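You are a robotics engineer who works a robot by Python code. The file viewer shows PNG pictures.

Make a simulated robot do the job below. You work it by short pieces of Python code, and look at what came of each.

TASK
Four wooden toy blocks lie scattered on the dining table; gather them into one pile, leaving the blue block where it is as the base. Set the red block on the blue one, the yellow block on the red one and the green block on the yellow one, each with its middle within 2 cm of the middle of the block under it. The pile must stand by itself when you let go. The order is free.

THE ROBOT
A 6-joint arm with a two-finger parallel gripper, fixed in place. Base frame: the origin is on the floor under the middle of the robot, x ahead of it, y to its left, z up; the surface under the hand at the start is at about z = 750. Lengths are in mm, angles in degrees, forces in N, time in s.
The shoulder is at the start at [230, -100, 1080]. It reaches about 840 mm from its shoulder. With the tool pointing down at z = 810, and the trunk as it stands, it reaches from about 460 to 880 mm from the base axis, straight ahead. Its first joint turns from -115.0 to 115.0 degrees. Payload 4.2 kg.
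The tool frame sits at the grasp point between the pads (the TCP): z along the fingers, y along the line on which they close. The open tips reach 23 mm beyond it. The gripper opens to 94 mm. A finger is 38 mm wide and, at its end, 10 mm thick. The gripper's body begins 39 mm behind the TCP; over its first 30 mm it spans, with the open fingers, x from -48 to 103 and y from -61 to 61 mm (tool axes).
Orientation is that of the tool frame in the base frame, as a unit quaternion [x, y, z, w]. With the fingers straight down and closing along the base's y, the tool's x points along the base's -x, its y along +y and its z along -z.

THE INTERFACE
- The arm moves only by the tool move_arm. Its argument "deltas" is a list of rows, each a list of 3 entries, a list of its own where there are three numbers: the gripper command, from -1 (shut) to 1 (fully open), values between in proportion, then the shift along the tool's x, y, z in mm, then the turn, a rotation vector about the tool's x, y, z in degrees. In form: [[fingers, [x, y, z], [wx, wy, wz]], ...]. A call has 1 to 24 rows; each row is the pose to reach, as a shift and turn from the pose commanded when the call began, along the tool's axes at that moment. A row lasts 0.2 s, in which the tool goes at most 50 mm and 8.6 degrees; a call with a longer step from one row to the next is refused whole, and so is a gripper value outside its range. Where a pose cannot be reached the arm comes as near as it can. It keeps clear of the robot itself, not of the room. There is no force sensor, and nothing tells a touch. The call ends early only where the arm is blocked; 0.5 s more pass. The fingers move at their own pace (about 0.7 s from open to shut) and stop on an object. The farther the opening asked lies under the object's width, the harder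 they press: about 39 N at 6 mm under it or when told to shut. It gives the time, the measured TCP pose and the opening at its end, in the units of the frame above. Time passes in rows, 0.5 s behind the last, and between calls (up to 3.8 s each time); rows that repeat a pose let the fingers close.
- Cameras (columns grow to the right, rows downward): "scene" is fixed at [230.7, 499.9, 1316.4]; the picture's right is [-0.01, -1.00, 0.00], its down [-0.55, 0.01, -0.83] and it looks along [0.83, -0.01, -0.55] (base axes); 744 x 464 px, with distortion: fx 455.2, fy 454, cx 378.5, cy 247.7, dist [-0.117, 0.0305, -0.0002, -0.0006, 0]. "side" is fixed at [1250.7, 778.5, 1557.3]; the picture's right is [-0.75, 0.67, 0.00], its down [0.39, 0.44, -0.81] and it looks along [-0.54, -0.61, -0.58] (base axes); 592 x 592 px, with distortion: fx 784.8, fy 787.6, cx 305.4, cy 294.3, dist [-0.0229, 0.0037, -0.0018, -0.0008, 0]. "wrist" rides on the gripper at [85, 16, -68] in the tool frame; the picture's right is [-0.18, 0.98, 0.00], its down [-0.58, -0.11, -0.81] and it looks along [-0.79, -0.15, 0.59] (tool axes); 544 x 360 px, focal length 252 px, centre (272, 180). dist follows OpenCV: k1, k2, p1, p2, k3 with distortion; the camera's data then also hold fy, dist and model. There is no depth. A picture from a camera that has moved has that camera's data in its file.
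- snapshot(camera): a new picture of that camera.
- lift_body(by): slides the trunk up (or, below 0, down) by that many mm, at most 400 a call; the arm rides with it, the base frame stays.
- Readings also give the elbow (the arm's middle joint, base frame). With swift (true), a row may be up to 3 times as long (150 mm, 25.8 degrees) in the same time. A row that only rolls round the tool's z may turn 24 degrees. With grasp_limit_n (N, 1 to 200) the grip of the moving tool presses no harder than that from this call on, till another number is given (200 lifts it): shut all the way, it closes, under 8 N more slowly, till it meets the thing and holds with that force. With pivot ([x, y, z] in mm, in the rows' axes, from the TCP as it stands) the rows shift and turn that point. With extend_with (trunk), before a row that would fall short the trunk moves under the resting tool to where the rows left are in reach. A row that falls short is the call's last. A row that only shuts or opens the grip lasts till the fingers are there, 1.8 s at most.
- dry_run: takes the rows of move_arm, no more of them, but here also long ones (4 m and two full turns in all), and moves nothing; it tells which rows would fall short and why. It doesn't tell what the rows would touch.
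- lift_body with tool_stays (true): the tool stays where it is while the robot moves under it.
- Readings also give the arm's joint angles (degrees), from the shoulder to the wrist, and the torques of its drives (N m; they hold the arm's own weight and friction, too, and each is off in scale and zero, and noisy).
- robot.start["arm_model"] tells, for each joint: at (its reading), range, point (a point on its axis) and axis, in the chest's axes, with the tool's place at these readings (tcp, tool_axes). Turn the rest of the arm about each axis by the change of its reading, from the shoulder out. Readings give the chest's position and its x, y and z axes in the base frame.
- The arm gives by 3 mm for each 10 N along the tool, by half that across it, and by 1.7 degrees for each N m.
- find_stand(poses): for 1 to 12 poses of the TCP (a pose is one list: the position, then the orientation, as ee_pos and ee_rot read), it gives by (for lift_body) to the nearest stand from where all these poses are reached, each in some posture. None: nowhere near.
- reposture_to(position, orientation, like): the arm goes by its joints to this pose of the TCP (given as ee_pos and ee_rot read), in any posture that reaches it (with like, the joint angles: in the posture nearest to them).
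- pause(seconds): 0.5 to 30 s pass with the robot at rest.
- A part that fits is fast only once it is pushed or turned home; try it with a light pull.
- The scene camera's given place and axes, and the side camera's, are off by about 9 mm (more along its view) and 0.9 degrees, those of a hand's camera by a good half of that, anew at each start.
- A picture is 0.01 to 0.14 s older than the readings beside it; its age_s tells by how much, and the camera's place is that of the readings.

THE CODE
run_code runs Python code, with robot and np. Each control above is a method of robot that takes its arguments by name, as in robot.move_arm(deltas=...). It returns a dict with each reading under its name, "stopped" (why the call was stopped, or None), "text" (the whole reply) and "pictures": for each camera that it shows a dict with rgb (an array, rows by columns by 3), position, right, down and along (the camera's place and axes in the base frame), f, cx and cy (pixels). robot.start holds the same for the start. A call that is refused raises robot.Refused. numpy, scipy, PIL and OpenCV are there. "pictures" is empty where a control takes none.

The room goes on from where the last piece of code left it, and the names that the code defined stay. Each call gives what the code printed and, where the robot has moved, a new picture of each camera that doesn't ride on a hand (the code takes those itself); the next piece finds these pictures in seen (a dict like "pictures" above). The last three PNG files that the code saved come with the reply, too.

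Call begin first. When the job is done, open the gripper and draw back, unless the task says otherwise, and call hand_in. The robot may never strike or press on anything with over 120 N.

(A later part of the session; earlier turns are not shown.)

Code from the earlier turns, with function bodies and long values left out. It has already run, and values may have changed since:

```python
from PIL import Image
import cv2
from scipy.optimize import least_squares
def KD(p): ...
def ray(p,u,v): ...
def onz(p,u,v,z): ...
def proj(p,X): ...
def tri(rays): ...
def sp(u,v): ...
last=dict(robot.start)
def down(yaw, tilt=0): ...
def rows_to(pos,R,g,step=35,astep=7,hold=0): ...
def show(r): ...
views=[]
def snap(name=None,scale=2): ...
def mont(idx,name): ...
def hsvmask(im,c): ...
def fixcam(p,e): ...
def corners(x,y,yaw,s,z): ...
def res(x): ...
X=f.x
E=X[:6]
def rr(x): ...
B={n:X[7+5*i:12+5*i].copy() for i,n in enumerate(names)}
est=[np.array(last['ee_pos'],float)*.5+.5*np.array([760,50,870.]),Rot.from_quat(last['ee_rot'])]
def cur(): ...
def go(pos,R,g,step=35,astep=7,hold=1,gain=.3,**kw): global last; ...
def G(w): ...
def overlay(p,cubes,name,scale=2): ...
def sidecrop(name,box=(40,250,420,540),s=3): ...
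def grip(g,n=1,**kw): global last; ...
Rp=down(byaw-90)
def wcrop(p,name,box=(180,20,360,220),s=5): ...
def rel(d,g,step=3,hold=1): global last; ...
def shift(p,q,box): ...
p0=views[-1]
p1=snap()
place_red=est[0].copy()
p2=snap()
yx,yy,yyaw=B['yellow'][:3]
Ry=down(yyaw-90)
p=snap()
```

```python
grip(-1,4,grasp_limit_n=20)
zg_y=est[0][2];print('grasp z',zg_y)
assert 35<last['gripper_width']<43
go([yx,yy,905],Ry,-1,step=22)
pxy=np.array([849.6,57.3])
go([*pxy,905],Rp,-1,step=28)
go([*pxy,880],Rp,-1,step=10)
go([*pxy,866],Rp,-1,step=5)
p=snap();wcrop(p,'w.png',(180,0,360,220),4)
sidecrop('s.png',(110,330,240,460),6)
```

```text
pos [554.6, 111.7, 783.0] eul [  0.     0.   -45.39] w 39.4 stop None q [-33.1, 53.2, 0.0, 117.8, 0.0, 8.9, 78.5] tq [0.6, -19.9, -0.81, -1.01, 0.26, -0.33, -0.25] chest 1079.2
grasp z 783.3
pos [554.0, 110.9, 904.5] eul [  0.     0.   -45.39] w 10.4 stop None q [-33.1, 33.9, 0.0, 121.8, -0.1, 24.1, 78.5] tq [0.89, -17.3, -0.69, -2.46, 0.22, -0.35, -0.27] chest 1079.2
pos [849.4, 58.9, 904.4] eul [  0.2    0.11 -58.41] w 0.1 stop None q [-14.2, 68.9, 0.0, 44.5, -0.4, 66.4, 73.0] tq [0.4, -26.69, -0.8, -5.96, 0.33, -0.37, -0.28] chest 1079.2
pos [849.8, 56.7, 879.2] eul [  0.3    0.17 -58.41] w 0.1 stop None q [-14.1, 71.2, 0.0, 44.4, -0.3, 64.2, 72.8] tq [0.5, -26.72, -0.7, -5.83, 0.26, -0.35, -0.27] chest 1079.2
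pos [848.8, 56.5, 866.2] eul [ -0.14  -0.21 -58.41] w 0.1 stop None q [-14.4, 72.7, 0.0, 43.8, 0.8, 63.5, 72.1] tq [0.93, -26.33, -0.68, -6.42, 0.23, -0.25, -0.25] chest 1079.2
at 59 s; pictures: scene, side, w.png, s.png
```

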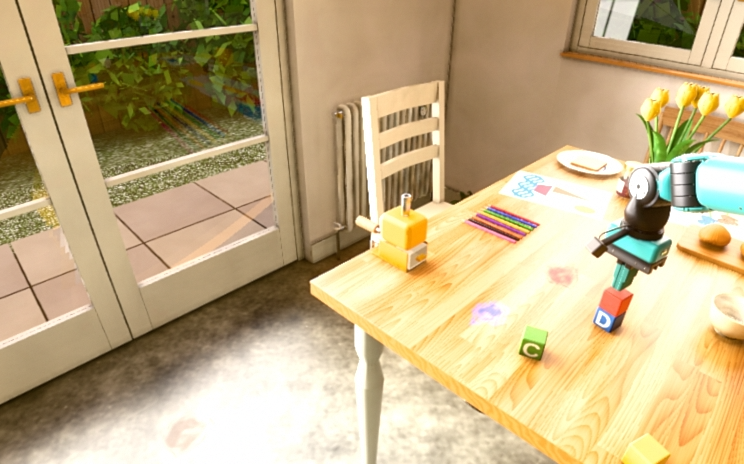

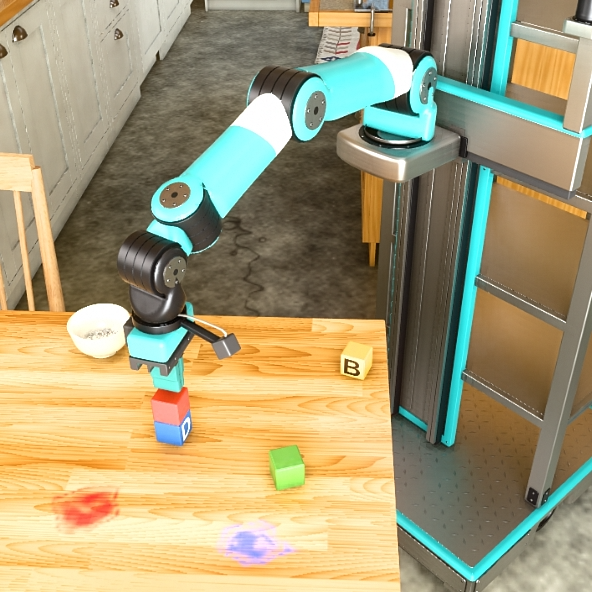

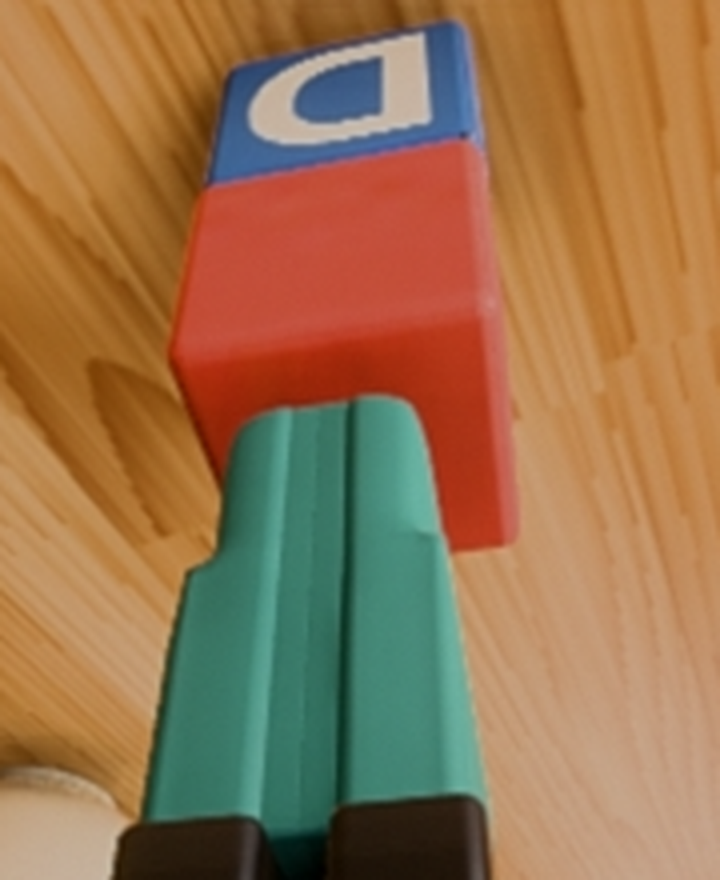

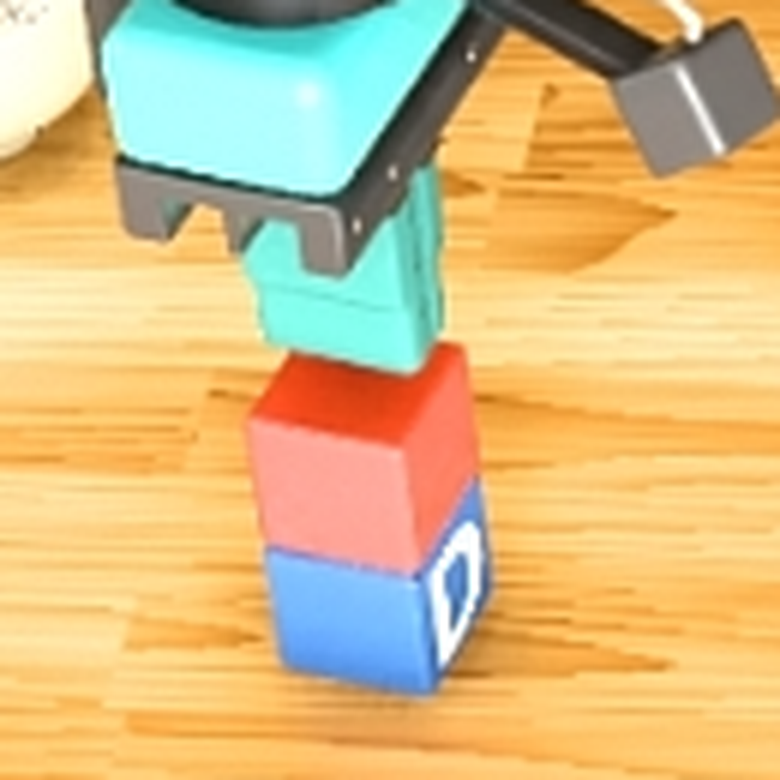

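```python
go([*pxy,910],Rp,-1,step=15)
go([700,110,900],down(-40),1)
go([535,150,880],down(-30),G(80));snap('a.png')
go([520,110,880],down(15),G(80));snap('b.png')
sidecrop('s.png',(300,310,400,410),7)
print(len(views))
```

```text
pos [847.8, 56.6, 910.4] eul [ -0.14  -0.21 -58.41] w 0.1 stop None q [-14.4, 68.4, 0.0, 44.5, 0.9, 67.1, 71.9] tq [0.62, -26.93, -0.76, -6.02, 0.27, -0.39, -0.25] chest 1079.2
pos [699.8, 110.3, 900.8] eul [ -0.11  -0.04 -39.99] w 93.9 stop None q [-24.1, 47.8, 0.0, 91.1, 0.0, 41.2, 64.1] tq [1.08, -21.61, -0.63, -4.67, 0.18, -0.26, -0.27] chest 1079.2
pos [537.3, 149.9, 880.4] eul [ -0.05  -0.25 -30.27] w 80.0 stop None q [-39.3, 38.5, 0.0, 119.5, 0.2, 21.9, 69.4] tq [0.69, -17.75, -0.67, -2.98, 0.15, -0.24, -0.2] chest 1079.2
pos [521.1, 109.7, 880.3] eul [ 0.34 -0.05 15.17] w 80.0 stop None q [-35.6, 35.5, 0.0, 127.7, -0.2, 16.6, 20.5] tq [0.43, -16.77, -0.63, -2.09, 0.24, -0.22, -0.21] chest 1079.2
27
at 65 s; pictures: scene, side, a.png, b.png, s.png
```

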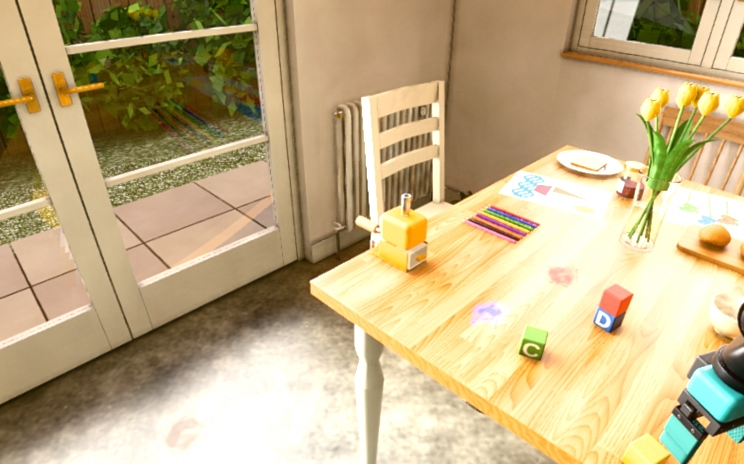

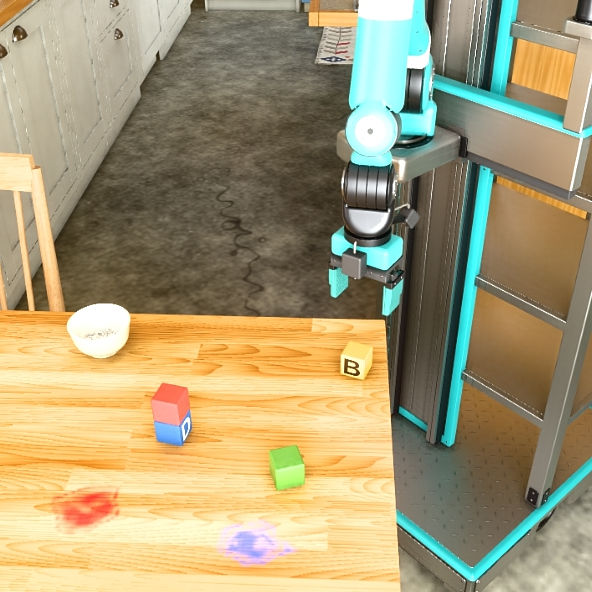

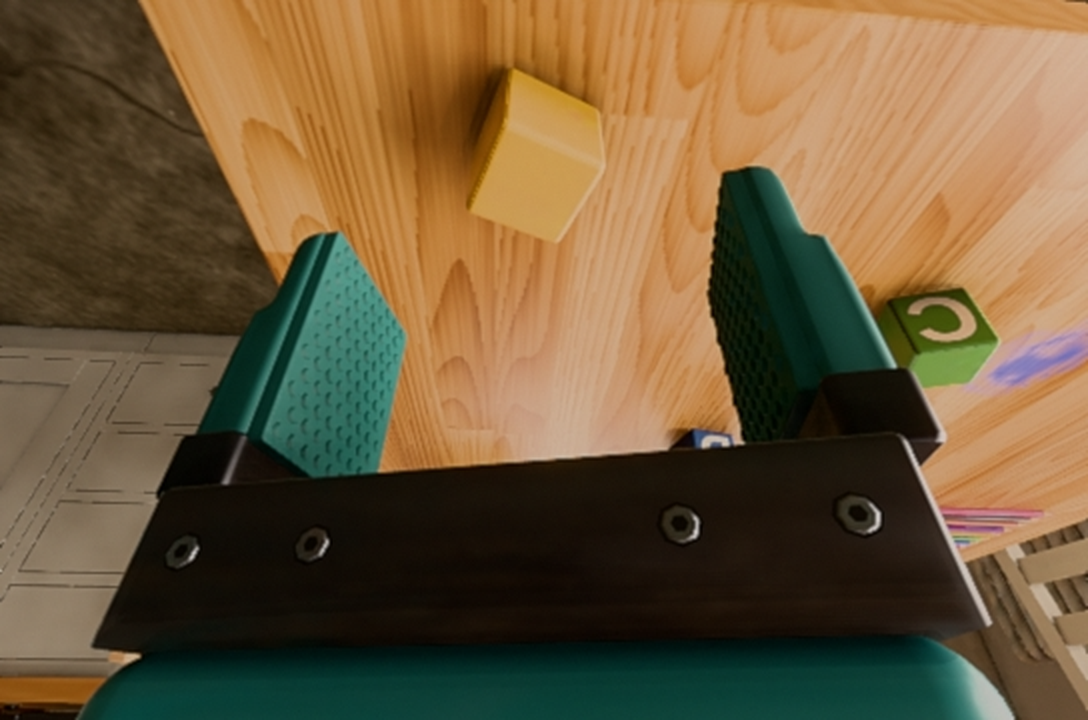

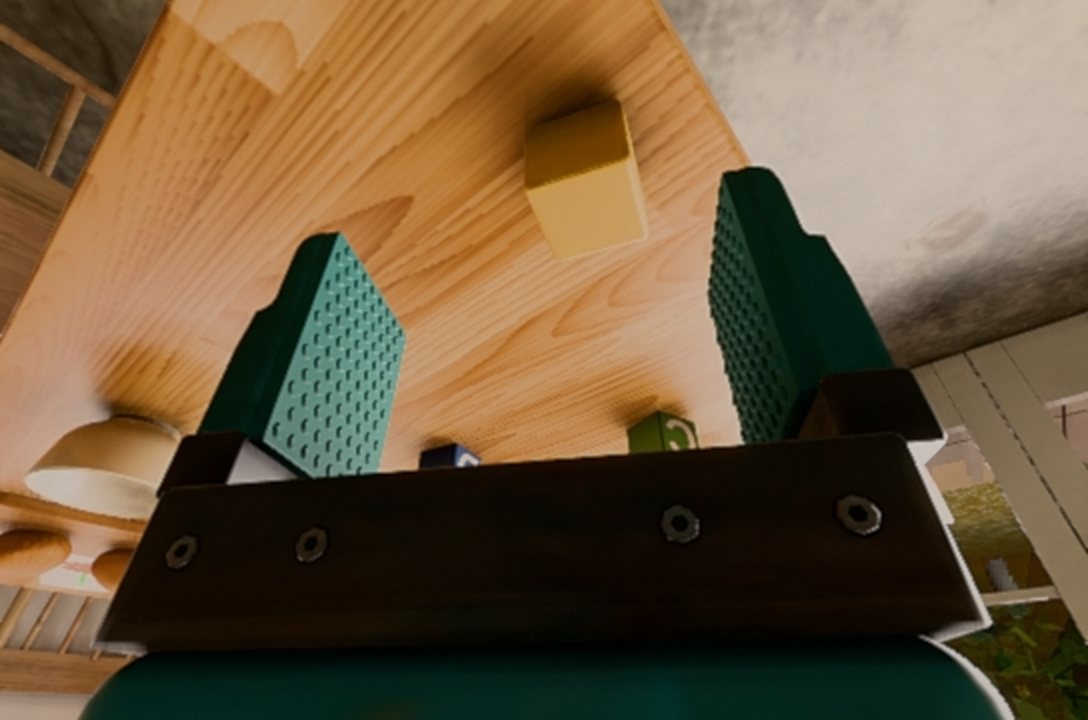

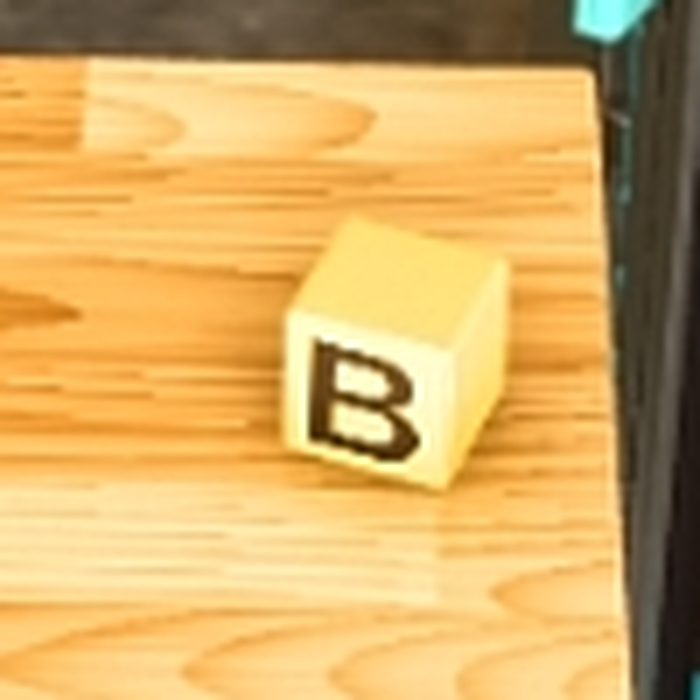

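```python
def fitcube(obsl,x0,z0=None,s=37.6,h=37.2):
    z0=X[6] if z0 is None else z0
    def r(x):
        out=[]
        for i,top,bot in obsl:
            cam=fixcam(views[i],E)
            for z,L in((z0+h,top),(z0,bot)):
                pr=proj(cam,corners(*x,s,z))
                for uv in L:
                    d=pr-((np.array(uv)+.5)/2-.5);out+=list(d[np.argmin(np.linalg.norm(d,axis=1))])
        return np.array(out)
    f=least_squares(r,x0);print(f.x,'rms',np.sqrt(np.mean(f.fun**2)));return f.x
c0=np.mean([onz(fixcam(views[25],E),u/2,v/2,791) for u,v in[(505,130),(607,166),(558,243),(468,208)]],0);print(c0)
yx,yy,yyaw=fitcube([(25,[(505,130),(607,166),(558,243),(468,208)],[(511,67),(600,108)]),(26,[(524,191),(636,153),(649,238),(556,261)],[(527,128),(620,97)])],[c0[0],c0[1],25])
Ry=down(yyaw-90)
print(robot.dry_run(deltas=rows_to([yx,yy,781],Ry,G(66)))['text'])
go([yx,yy,860],Ry,G(66))
go([yx,yy,825],Ry,G(66),step=15)
p=snap();overlay(p,[(yx,yy,yyaw,37.5,X[6],X[6]+37)],'b.png')
```

```text
[556.2  132.36 791.  ]
[555.56 132.07  23.94] rms 1.3584141678054527
every row is in reach
pos [555.4, 131.4, 861.4] eul [ -0.13   0.19 -66.17] w 65.9 stop None q [-35.2, 41.7, 0.0, 118.4, -0.2, 20.0, 101.4] tq [0.0, -18.5, -0.72, -2.05, 0.19, -0.39, -0.21] chest 1079.2
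pos [556.4, 130.5, 823.2] eul [ -0.03   0.25 -66.08] w 65.9 stop None q [-35.2, 47.3, 0.0, 117.1, -0.2, 15.6, 101.3] tq [0.67, -19.56, -0.69, -1.66, 0.19, -0.38, -0.27] chest 1079.2
at 69 s; pictures: scene, side, b.png
```

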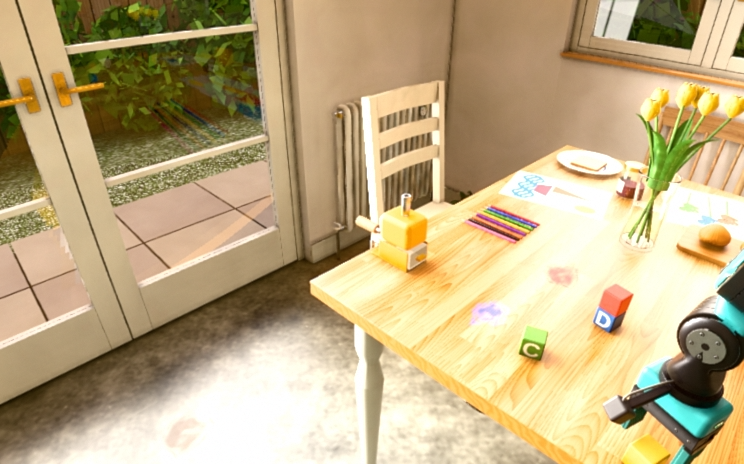

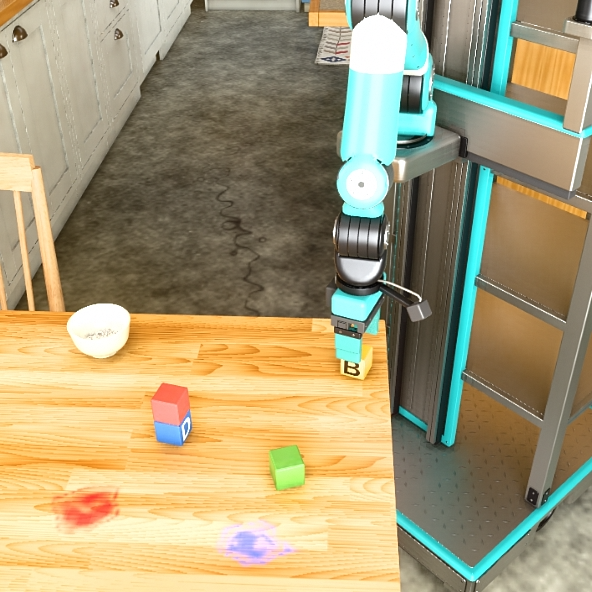

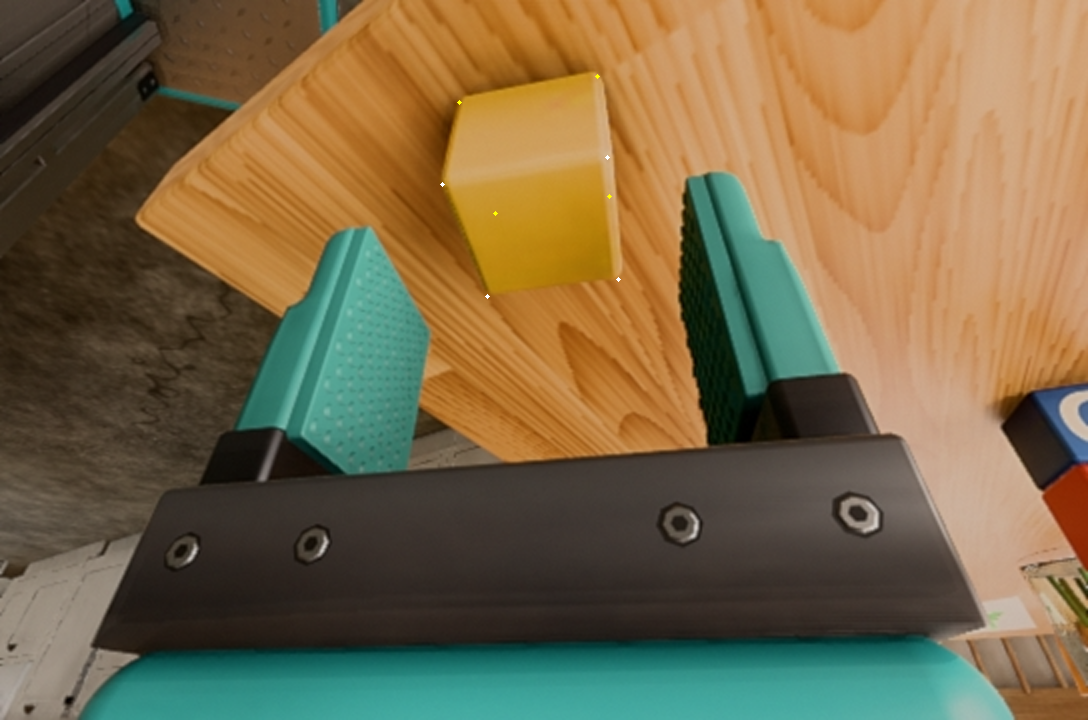

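```python
go([yx,yy,800],Ry,G(66),step=10)
go([yx,yy,780],Ry,G(66),step=6)
grip(-1,4,grasp_limit_n=20)
grip(-1,4,grasp_limit_n=200)
zg_y=est[0][2];print('grasp z',zg_y)
pa=snap()
go([yx,yy,796],Ry,-1,step=5)
pb=snap()
r=robot.pause(seconds=3);show(r)
pc=snap('w.png')
print(shift(pa,pb,(228,100,305,200)),shift(pb,pc,(228,100,305,200)))
Image.fromarray(np.hstack([q['rgb'][50:250,170:370] for q in(pa,pb,pc)])).resize((1200,400),Image.LANCZOS).save('m.png')
```

```text
pos [555.5, 132.3, 800.4] eul [ -0.03   0.25 -65.92] w 65.9 stop None q [-35.4, 51.1, 0.0, 116.1, -0.2, 12.9, 101.5] tq [0.81, -19.83, -0.78, -1.6, 0.19, -0.38, -0.31] chest 1079.2
pos [554.4, 130.6, 779.6] eul [ -0.19   0.29 -65.92] w 65.9 stop None q [-35.4, 54.2, 0.0, 114.9, -0.2, 11.0, 101.5] tq [0.79, -20.42, -0.79, -1.19, 0.22, -0.38, -0.25] chest 1079.2
pos [554.8, 130.5, 779.6] eul [  0.03  -0.25 -66.17] w 39.5 stop None q [-35.7, 54.2, 0.0, 115.0, 0.3, 10.8, 101.7] tq [0.38, -19.74, -0.88, -1.14, 0.23, -0.33, -0.25] chest 1079.2
pos [554.8, 130.5, 779.6] eul [  0.03  -0.25 -66.17] w 39.2 stop None q [-35.7, 54.2, 0.0, 115.0, 0.4, 10.8, 101.7] tq [0.78, -20.0, -0.69, -1.34, 0.23, -0.31, -0.21] chest 1079.2
grasp z 779.88
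pos [556.1, 133.1, 796.0] eul [  0.03  -0.25 -66.17] w 39.2 stop None q [-35.7, 51.8, 0.0, 115.6, 0.3, 12.6, 101.7] tq [0.62, -19.9, -0.8, -1.4, 0.28, -0.23, -0.23] chest 1079.2
pos [556.0, 133.1, 795.7] eul [  0.03  -0.25 -66.17] w 39.2 stop None q [-35.7, 51.8, 0.0, 115.5, 0.3, 12.6, 101.7] tq [0.72, -20.07, -0.64, -1.38, 0.23, -0.26, -0.24] chest 1079.2
(array([-1.65,  0.08]), 0.997) (array([-0.02,  0.02]), 1.0)
at 78 s; pictures: scene, side, w.png, m.png
```

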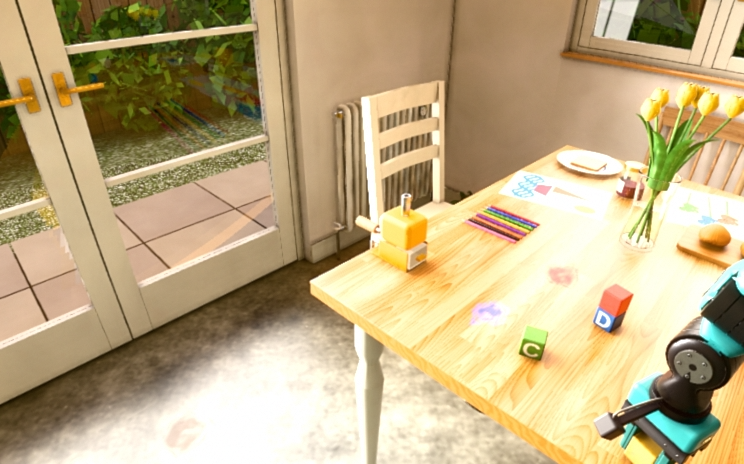

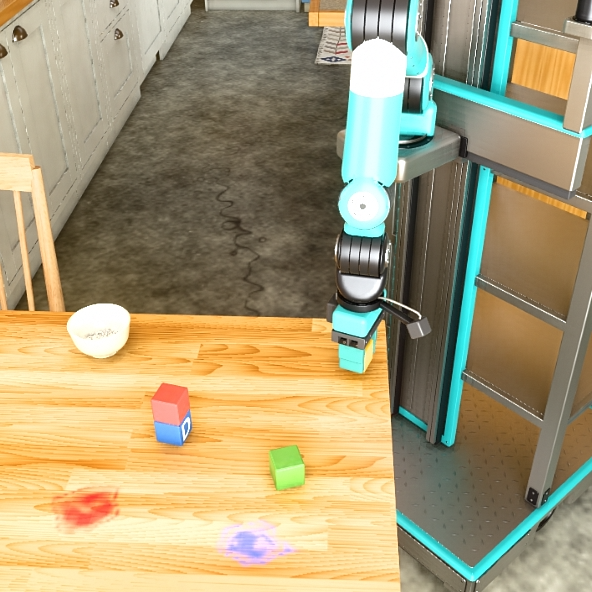

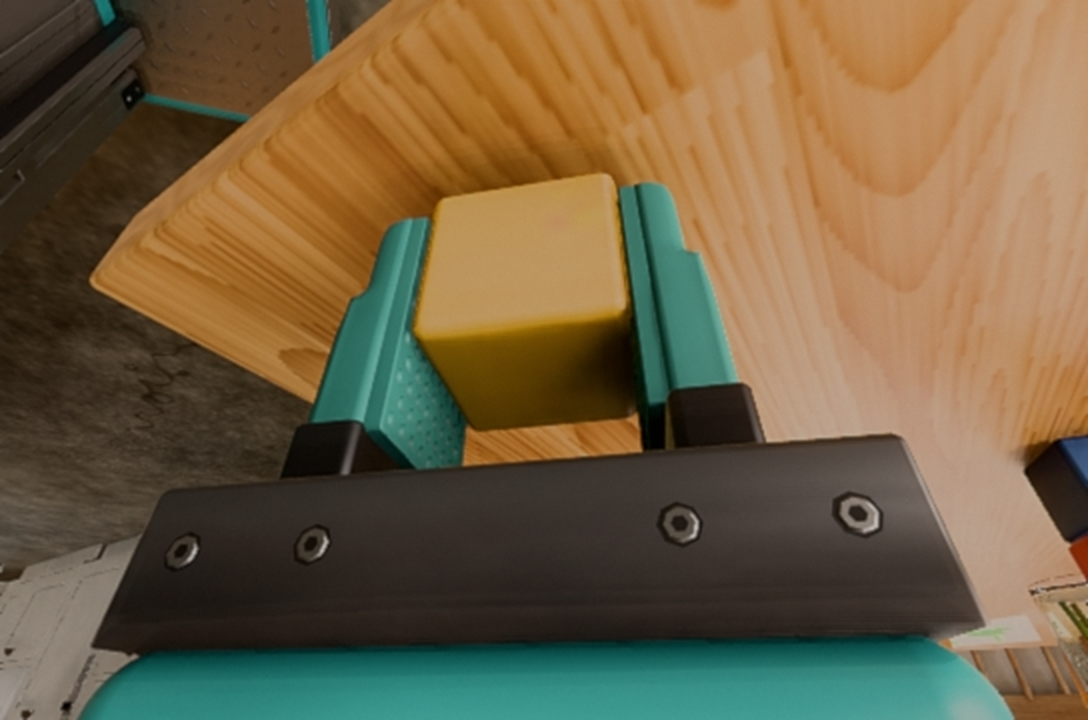

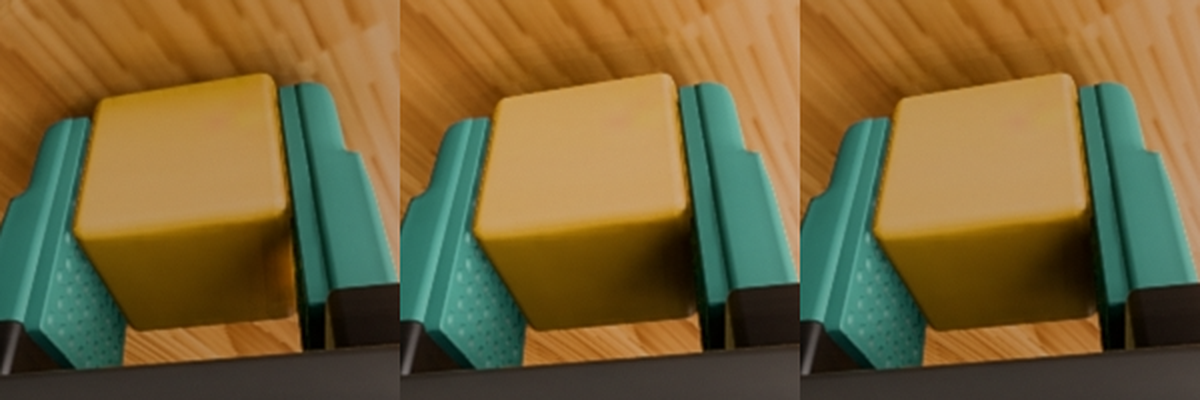

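```python
def held():
    assert 36<last['gripper_width']<42,'lost'
go([715,85,808],Rp,-1,step=16);held()
go([735,80,882],Rp,-1,step=12);held()
pd=snap();print(shift(pc,pd,(228,100,305,200)))
go([*pxy,882],Rp,-1,step=14);held()
go([*pxy,863],Rp,-1,step=5);held()
p=snap();wcrop(p,'w.png',(180,0,360,220),4)
sidecrop('s.png',(110,330,240,460),6)
```

```text
pos [715.3, 84.9, 808.5] eul [  0.21  -0.14 -58.67] w 39.2 stop None q [-20.9, 59.3, 0.0, 87.9, 0.2, 32.7, 79.5] tq [0.26, -22.94, -0.99, -3.98, 0.29, -0.4, -0.2] chest 1079.2
pos [734.6, 81.2, 882.0] eul [  0.21  -0.14 -58.67] w 39.2 stop None q [-19.8, 52.5, 0.0, 85.1, 0.2, 42.2, 78.4] tq [0.12, -23.29, -0.67, -4.98, 0.33, -0.28, -0.22] chest 1079.2
(array([ 1.25, -0.64]), 0.998)
pos [848.5, 57.5, 884.5] eul [  0.06  -0.1  -58.25] w 39.2 stop None q [-14.3, 71.2, 0.0, 43.7, 0.2, 65.0, 72.4] tq [0.22, -26.9, -0.61, -5.79, 0.33, -0.35, -0.32] chest 1079.3
pos [849.6, 57.4, 862.9] eul [  0.06  -0.1  -58.15] w 39.2 stop None q [-14.4, 73.4, 0.0, 43.0, 0.3, 63.5, 72.3] tq [0.6, -26.85, -0.64, -6.29, 0.23, -0.35, -0.22] chest 1079.2
at 86 s; pictures: scene, side, w.png, s.png
```

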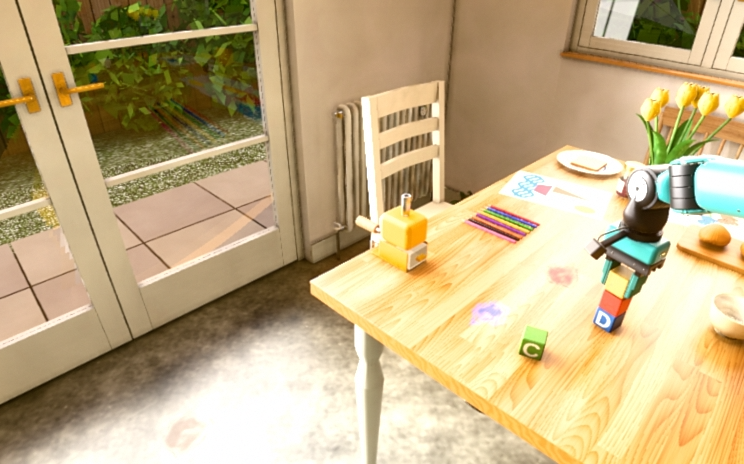

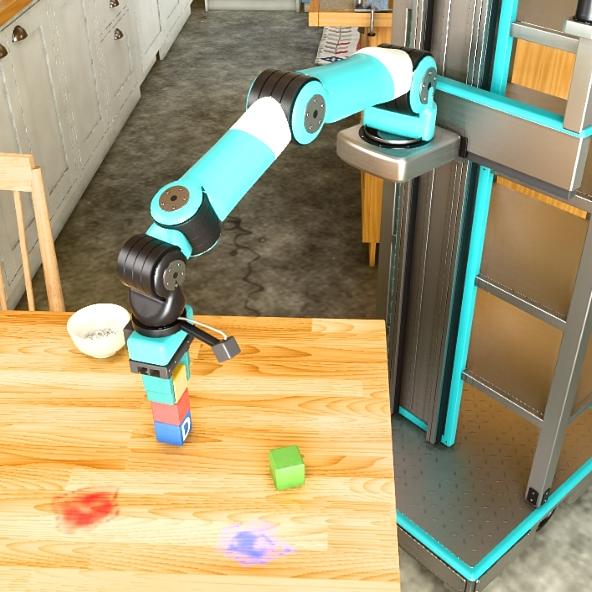

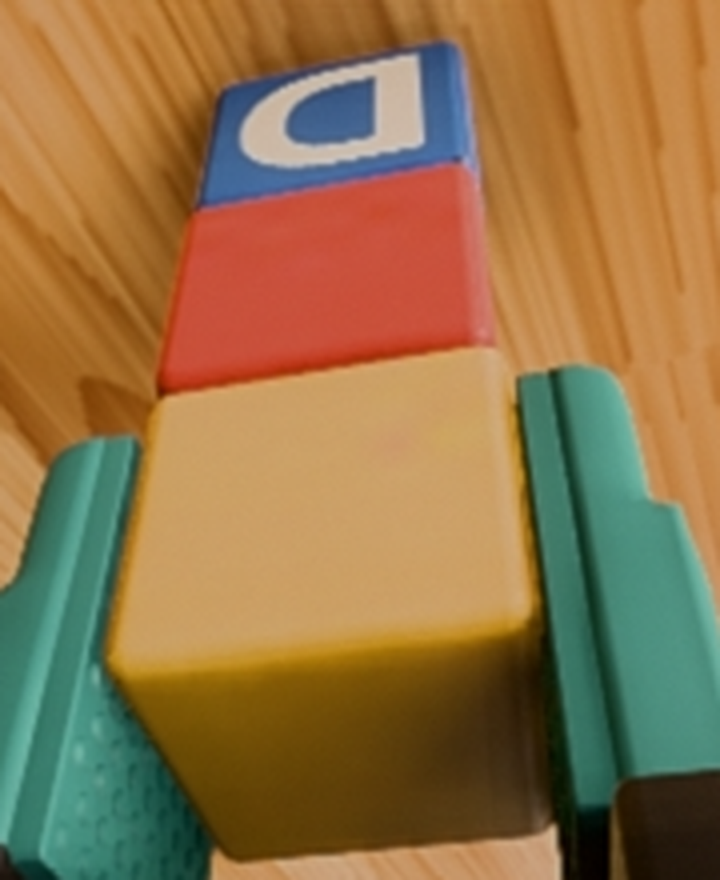

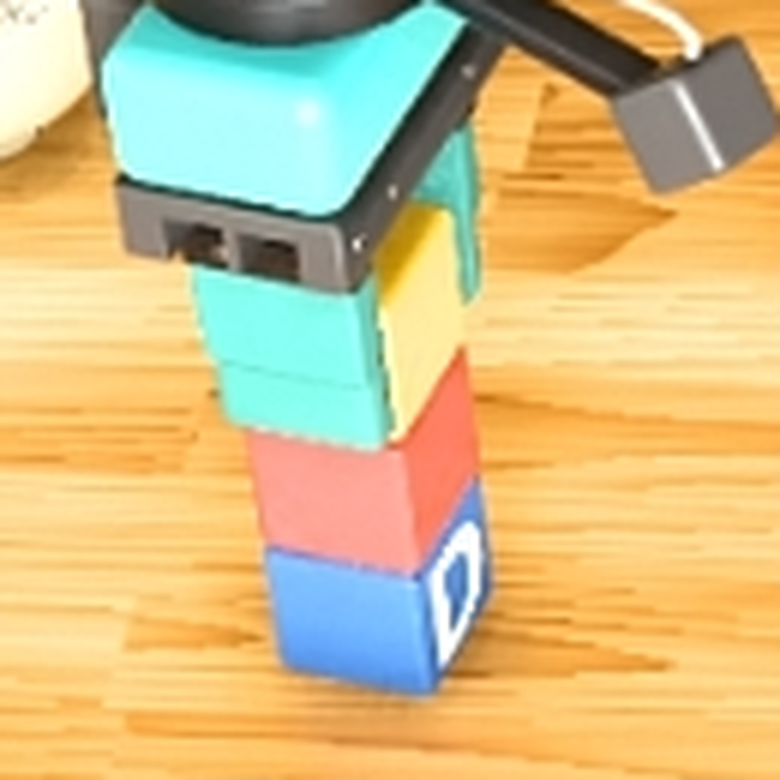

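```python
rel([-0.5,0,est[0][2]-860.5],-1,step=1.5);p0=snap()
for k in range(4):
    rel([0,0,1.0],-1,hold=1);p1=snap();s=shift(p0,p1,(235,16,295,42));print(est[0][2],'blue shift',s);p0=p1
    if s is not None and s[0][1]<0.3: break
wcrop(p1,'w.png',(180,0,360,220),4)
```

```text
pos [850.0, 58.3, 859.3] eul [  0.06  -0.1  -58.15] w 39.2 stop None q [-14.3, 73.7, 0.0, 42.9, 0.3, 63.4, 72.3] tq [0.55, -26.88, -0.66, -5.94, 0.31, -0.37, -0.31] chest 1079.2
pos [850.1, 58.2, 859.1] eul [  0.01  -0.26 -58.15] w 39.2 stop None q [-14.4, 73.8, 0.0, 42.8, 0.3, 63.4, 72.3] tq [0.31, -25.75, -0.8, -5.7, 0.35, -0.32, -0.26] chest 1079.3
859.5002625657385 blue shift (array([-0.24, -0.12]), 0.997)
at 87 s; pictures: scene, side, w.png
```

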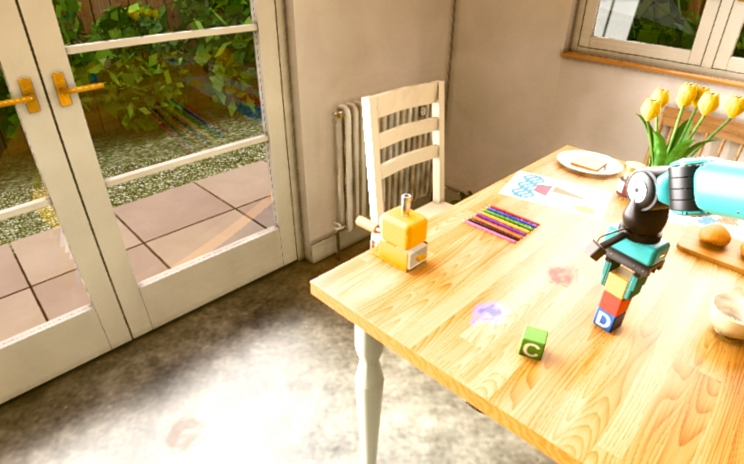

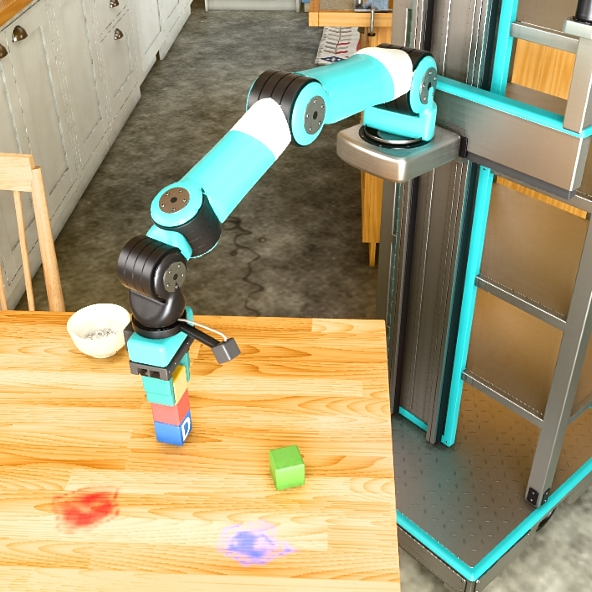

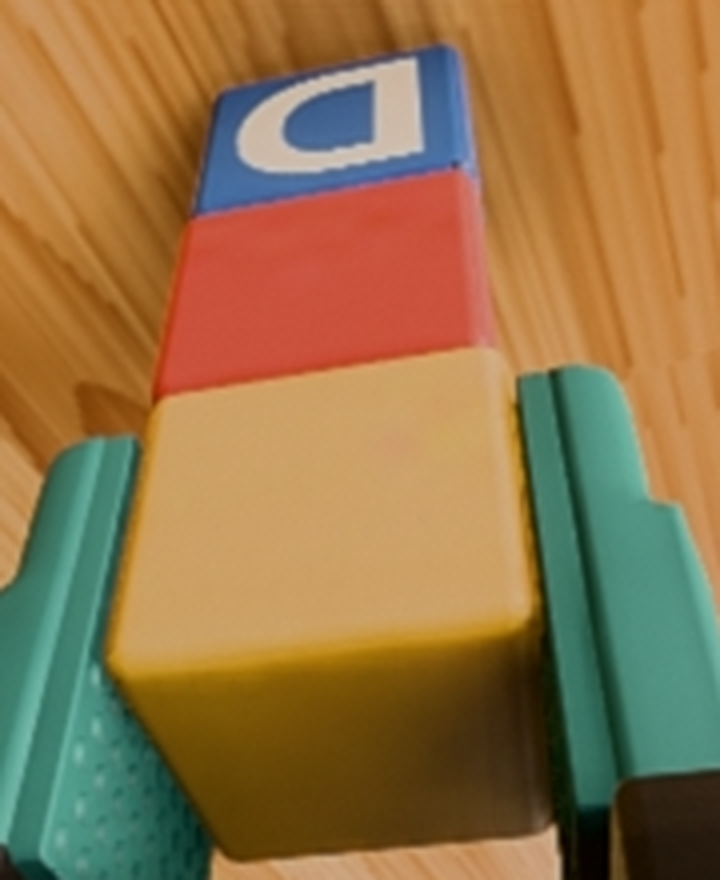

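```python
place_y=est[0].copy()
grip(G(44),2);grip(G(66),2)
go([*place_y[:2],930],Rp,G(66),step=12)
snap('a.png')
gx,gy,gyaw=B['green'][:3];Rgr=down(gyaw)
go([gx,gy,930],down(-45),G(66),step=28)
go([gx,gy,870],Rgr,G(66),step=20)
print(robot.dry_run(deltas=rows_to([gx,gy,780],Rgr,G(66)))['text'])
go([gx,gy,828],Rgr,G(66),step=15)
p=snap();overlay(p,[(gx,gy,gyaw,37.5,X[6],X[6]+37)],'b.png')
```

```text
pos [849.6, 57.9, 858.7] eul [  0.01  -0.26 -58.15] w 44.1 stop None q [-14.4, 73.6, 0.0, 43.2, 0.4, 63.0, 72.3] tq [0.95, -26.41, -0.64, -6.1, 0.18, -0.3, -0.21] chest 1079.2
pos [849.7, 57.8, 858.6] eul [  0.01  -0.26 -58.15] w 66.3 stop None q [-14.4, 73.7, 0.0, 43.1, 0.4, 63.1, 72.3] tq [0.33, -26.57, -0.69, -6.06, 0.28, -0.29, -0.26] chest 1079.2
pos [851.1, 57.8, 929.2] eul [  0.17  -0.3  -58.15] w 66.3 stop None q [-14.4, 67.4, 0.0, 43.2, 0.5, 69.4, 72.2] tq [0.43, -26.05, -0.56, -6.62, 0.25, -0.23, -0.25] chest 1079.2
pos [784.4, 225.4, 929.9] eul [ -0.26   0.02 -45.03] w 66.3 stop None q [-30.5, 68.5, 0.0, 40.8, 0.2, 71.0, 75.4] tq [0.85, -26.41, -0.82, -6.6, 0.16, -0.38, -0.22] chest 1079.2
pos [783.8, 226.6, 869.3] eul [ -0.25   0.06 -26.13] w 66.3 stop None q [-30.6, 74.4, 0.0, 39.4, 0.2, 66.5, 56.4] tq [0.83, -26.26, -0.88, -6.35, 0.27, -0.26, -0.2] chest 1079.2
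every row is in reach
pos [786.6, 228.8, 827.6] eul [ -0.25   0.06 -26.13] w 66.3 stop None q [-30.7, 79.8, 0.0, 35.9, 0.2, 64.7, 56.6] tq [0.57, -26.7, -0.86, -6.32, 0.28, -0.22, -0.24] chest 1079.2
at 94 s; pictures: scene, side, a.png, b.png
```

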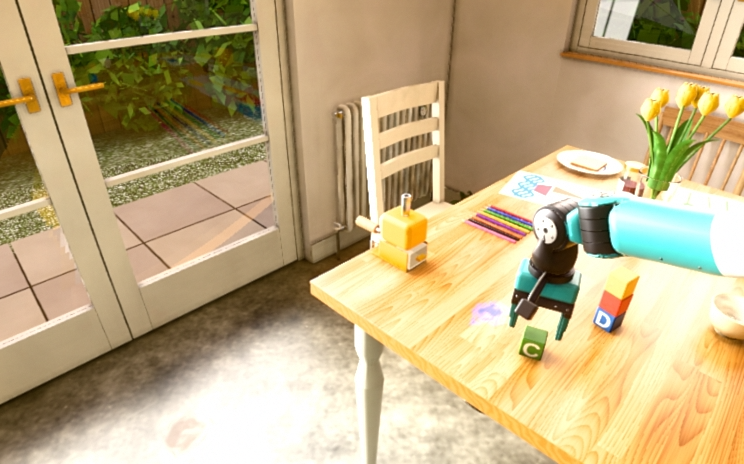

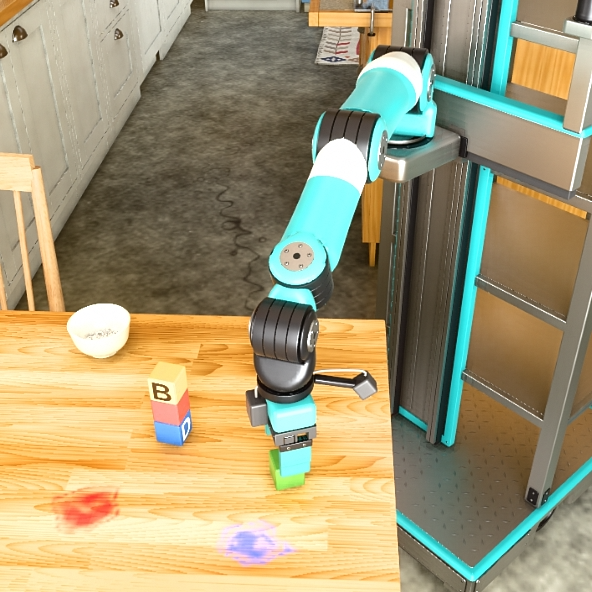

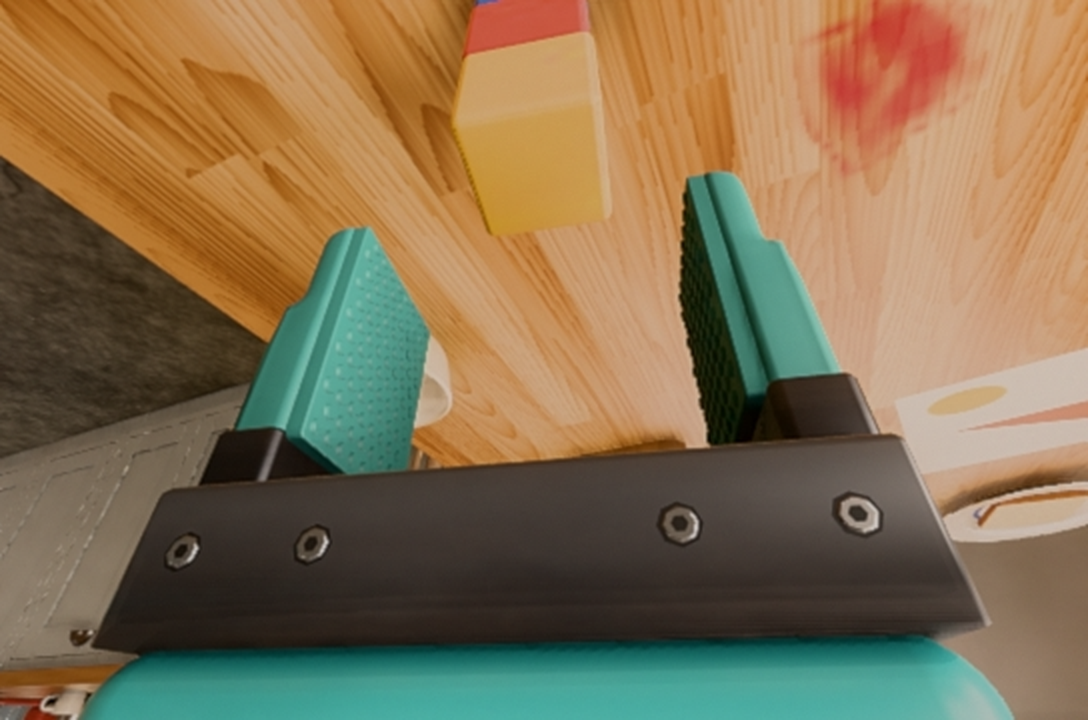

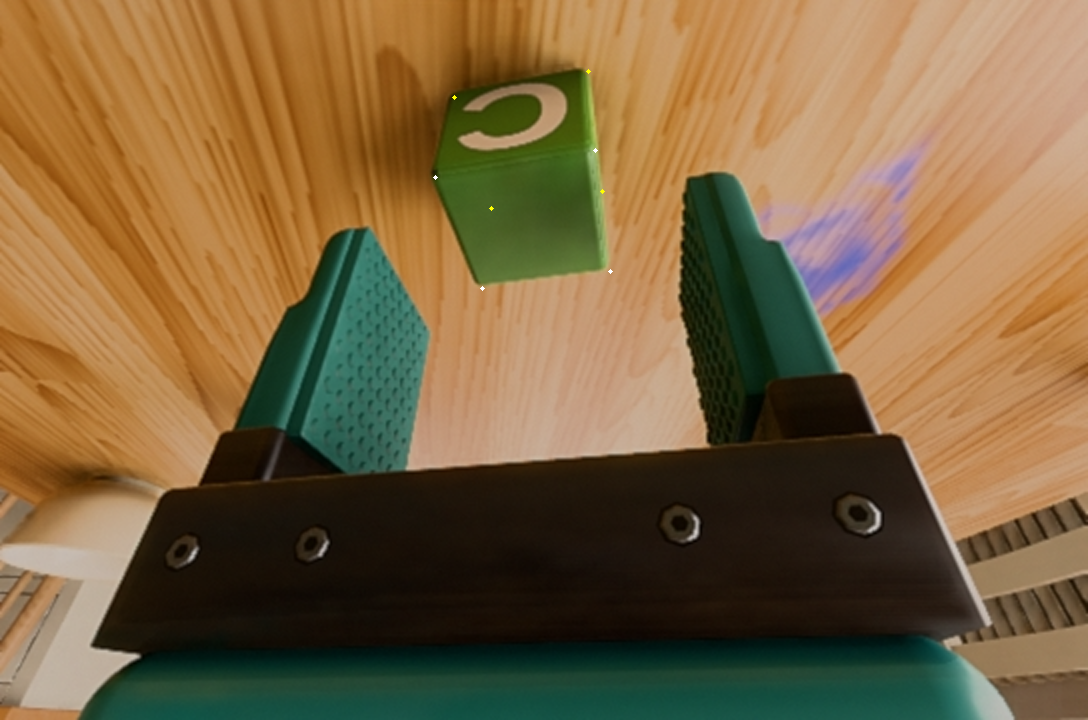

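```python
g2=np.array([gx,gy,0])+Rgr.apply([0,-1.5,0]);gx2,gy2=g2[:2]
go([gx2,gy2,800],Rgr,G(66),step=10)
go([gx2,gy2,780],Rgr,G(66),step=6)
snap('a.png')
grip(-1,4,grasp_limit_n=20)
grip(-1,4,grasp_limit_n=200);held()
zg_g=est[0][2];print('grasp z',zg_g)
pa=snap()
go([gx2,gy2,796],Rgr,-1,step=5);held()
pb=snap()
r=robot.pause(seconds=2);show(r)
pc=snap('w.png')
print(shift(pa,pb,(228,100,305,200)),shift(pb,pc,(228,100,305,200)))
```

```text
pos [783.1, 224.6, 799.7] eul [ -0.25   0.06 -26.24] w 66.3 stop None q [-30.4, 82.5, 0.0, 35.4, 0.2, 62.5, 56.4] tq [0.91, -27.31, -0.63, -5.67, 0.22, -0.36, -0.26] chest 1079.2
pos [783.7, 226.0, 779.6] eul [  0.15   0.39 -25.65] w 66.3 stop None q [-30.3, 85.7, 0.0, 32.3, -0.7, 62.1, 56.6] tq [0.59, -27.41, -0.79, -6.18, 0.22, -0.28, -0.24] chest 1079.2
pos [784.0, 225.9, 779.5] eul [  0.15   0.39 -25.65] w 39.4 stop None q [-30.3, 85.9, 0.0, 31.9, -0.8, 62.3, 56.7] tq [0.42, -26.81, -0.74, -5.83, 0.3, -0.32, -0.29] chest 1079.2
pos [783.4, 225.9, 779.7] eul [  0.11   0.03 -25.77] w 39.2 stop None q [-30.4, 85.3, 0.0, 33.1, -0.5, 61.5, 56.5] tq [0.99, -26.59, -0.8, -6.06, 0.21, -0.36, -0.22] chest 1079.2
grasp z 779.88
pos [784.4, 225.8, 796.2] eul [  0.11   0.03 -25.77] w 39.2 stop None q [-30.4, 82.6, 0.0, 35.8, -0.5, 61.5, 56.5] tq [0.4, -27.7, -0.74, -5.88, 0.22, -0.38, -0.25] chest 1079.2
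pos [784.5, 225.9, 796.4] eul [  0.11   0.03 -25.77] w 39.2 stop None q [-30.4, 82.6, 0.0, 35.8, -0.5, 61.4, 56.5] tq [0.3, -27.17, -0.8, -6.0, 0.22, -0.28, -0.24] chest 1079.2
(array([-0.04, -0.01]), 0.986) (array([ 0.01, -0.  ]), 1.0)
at 103 s; pictures: scene, side, a.png, w.png
```

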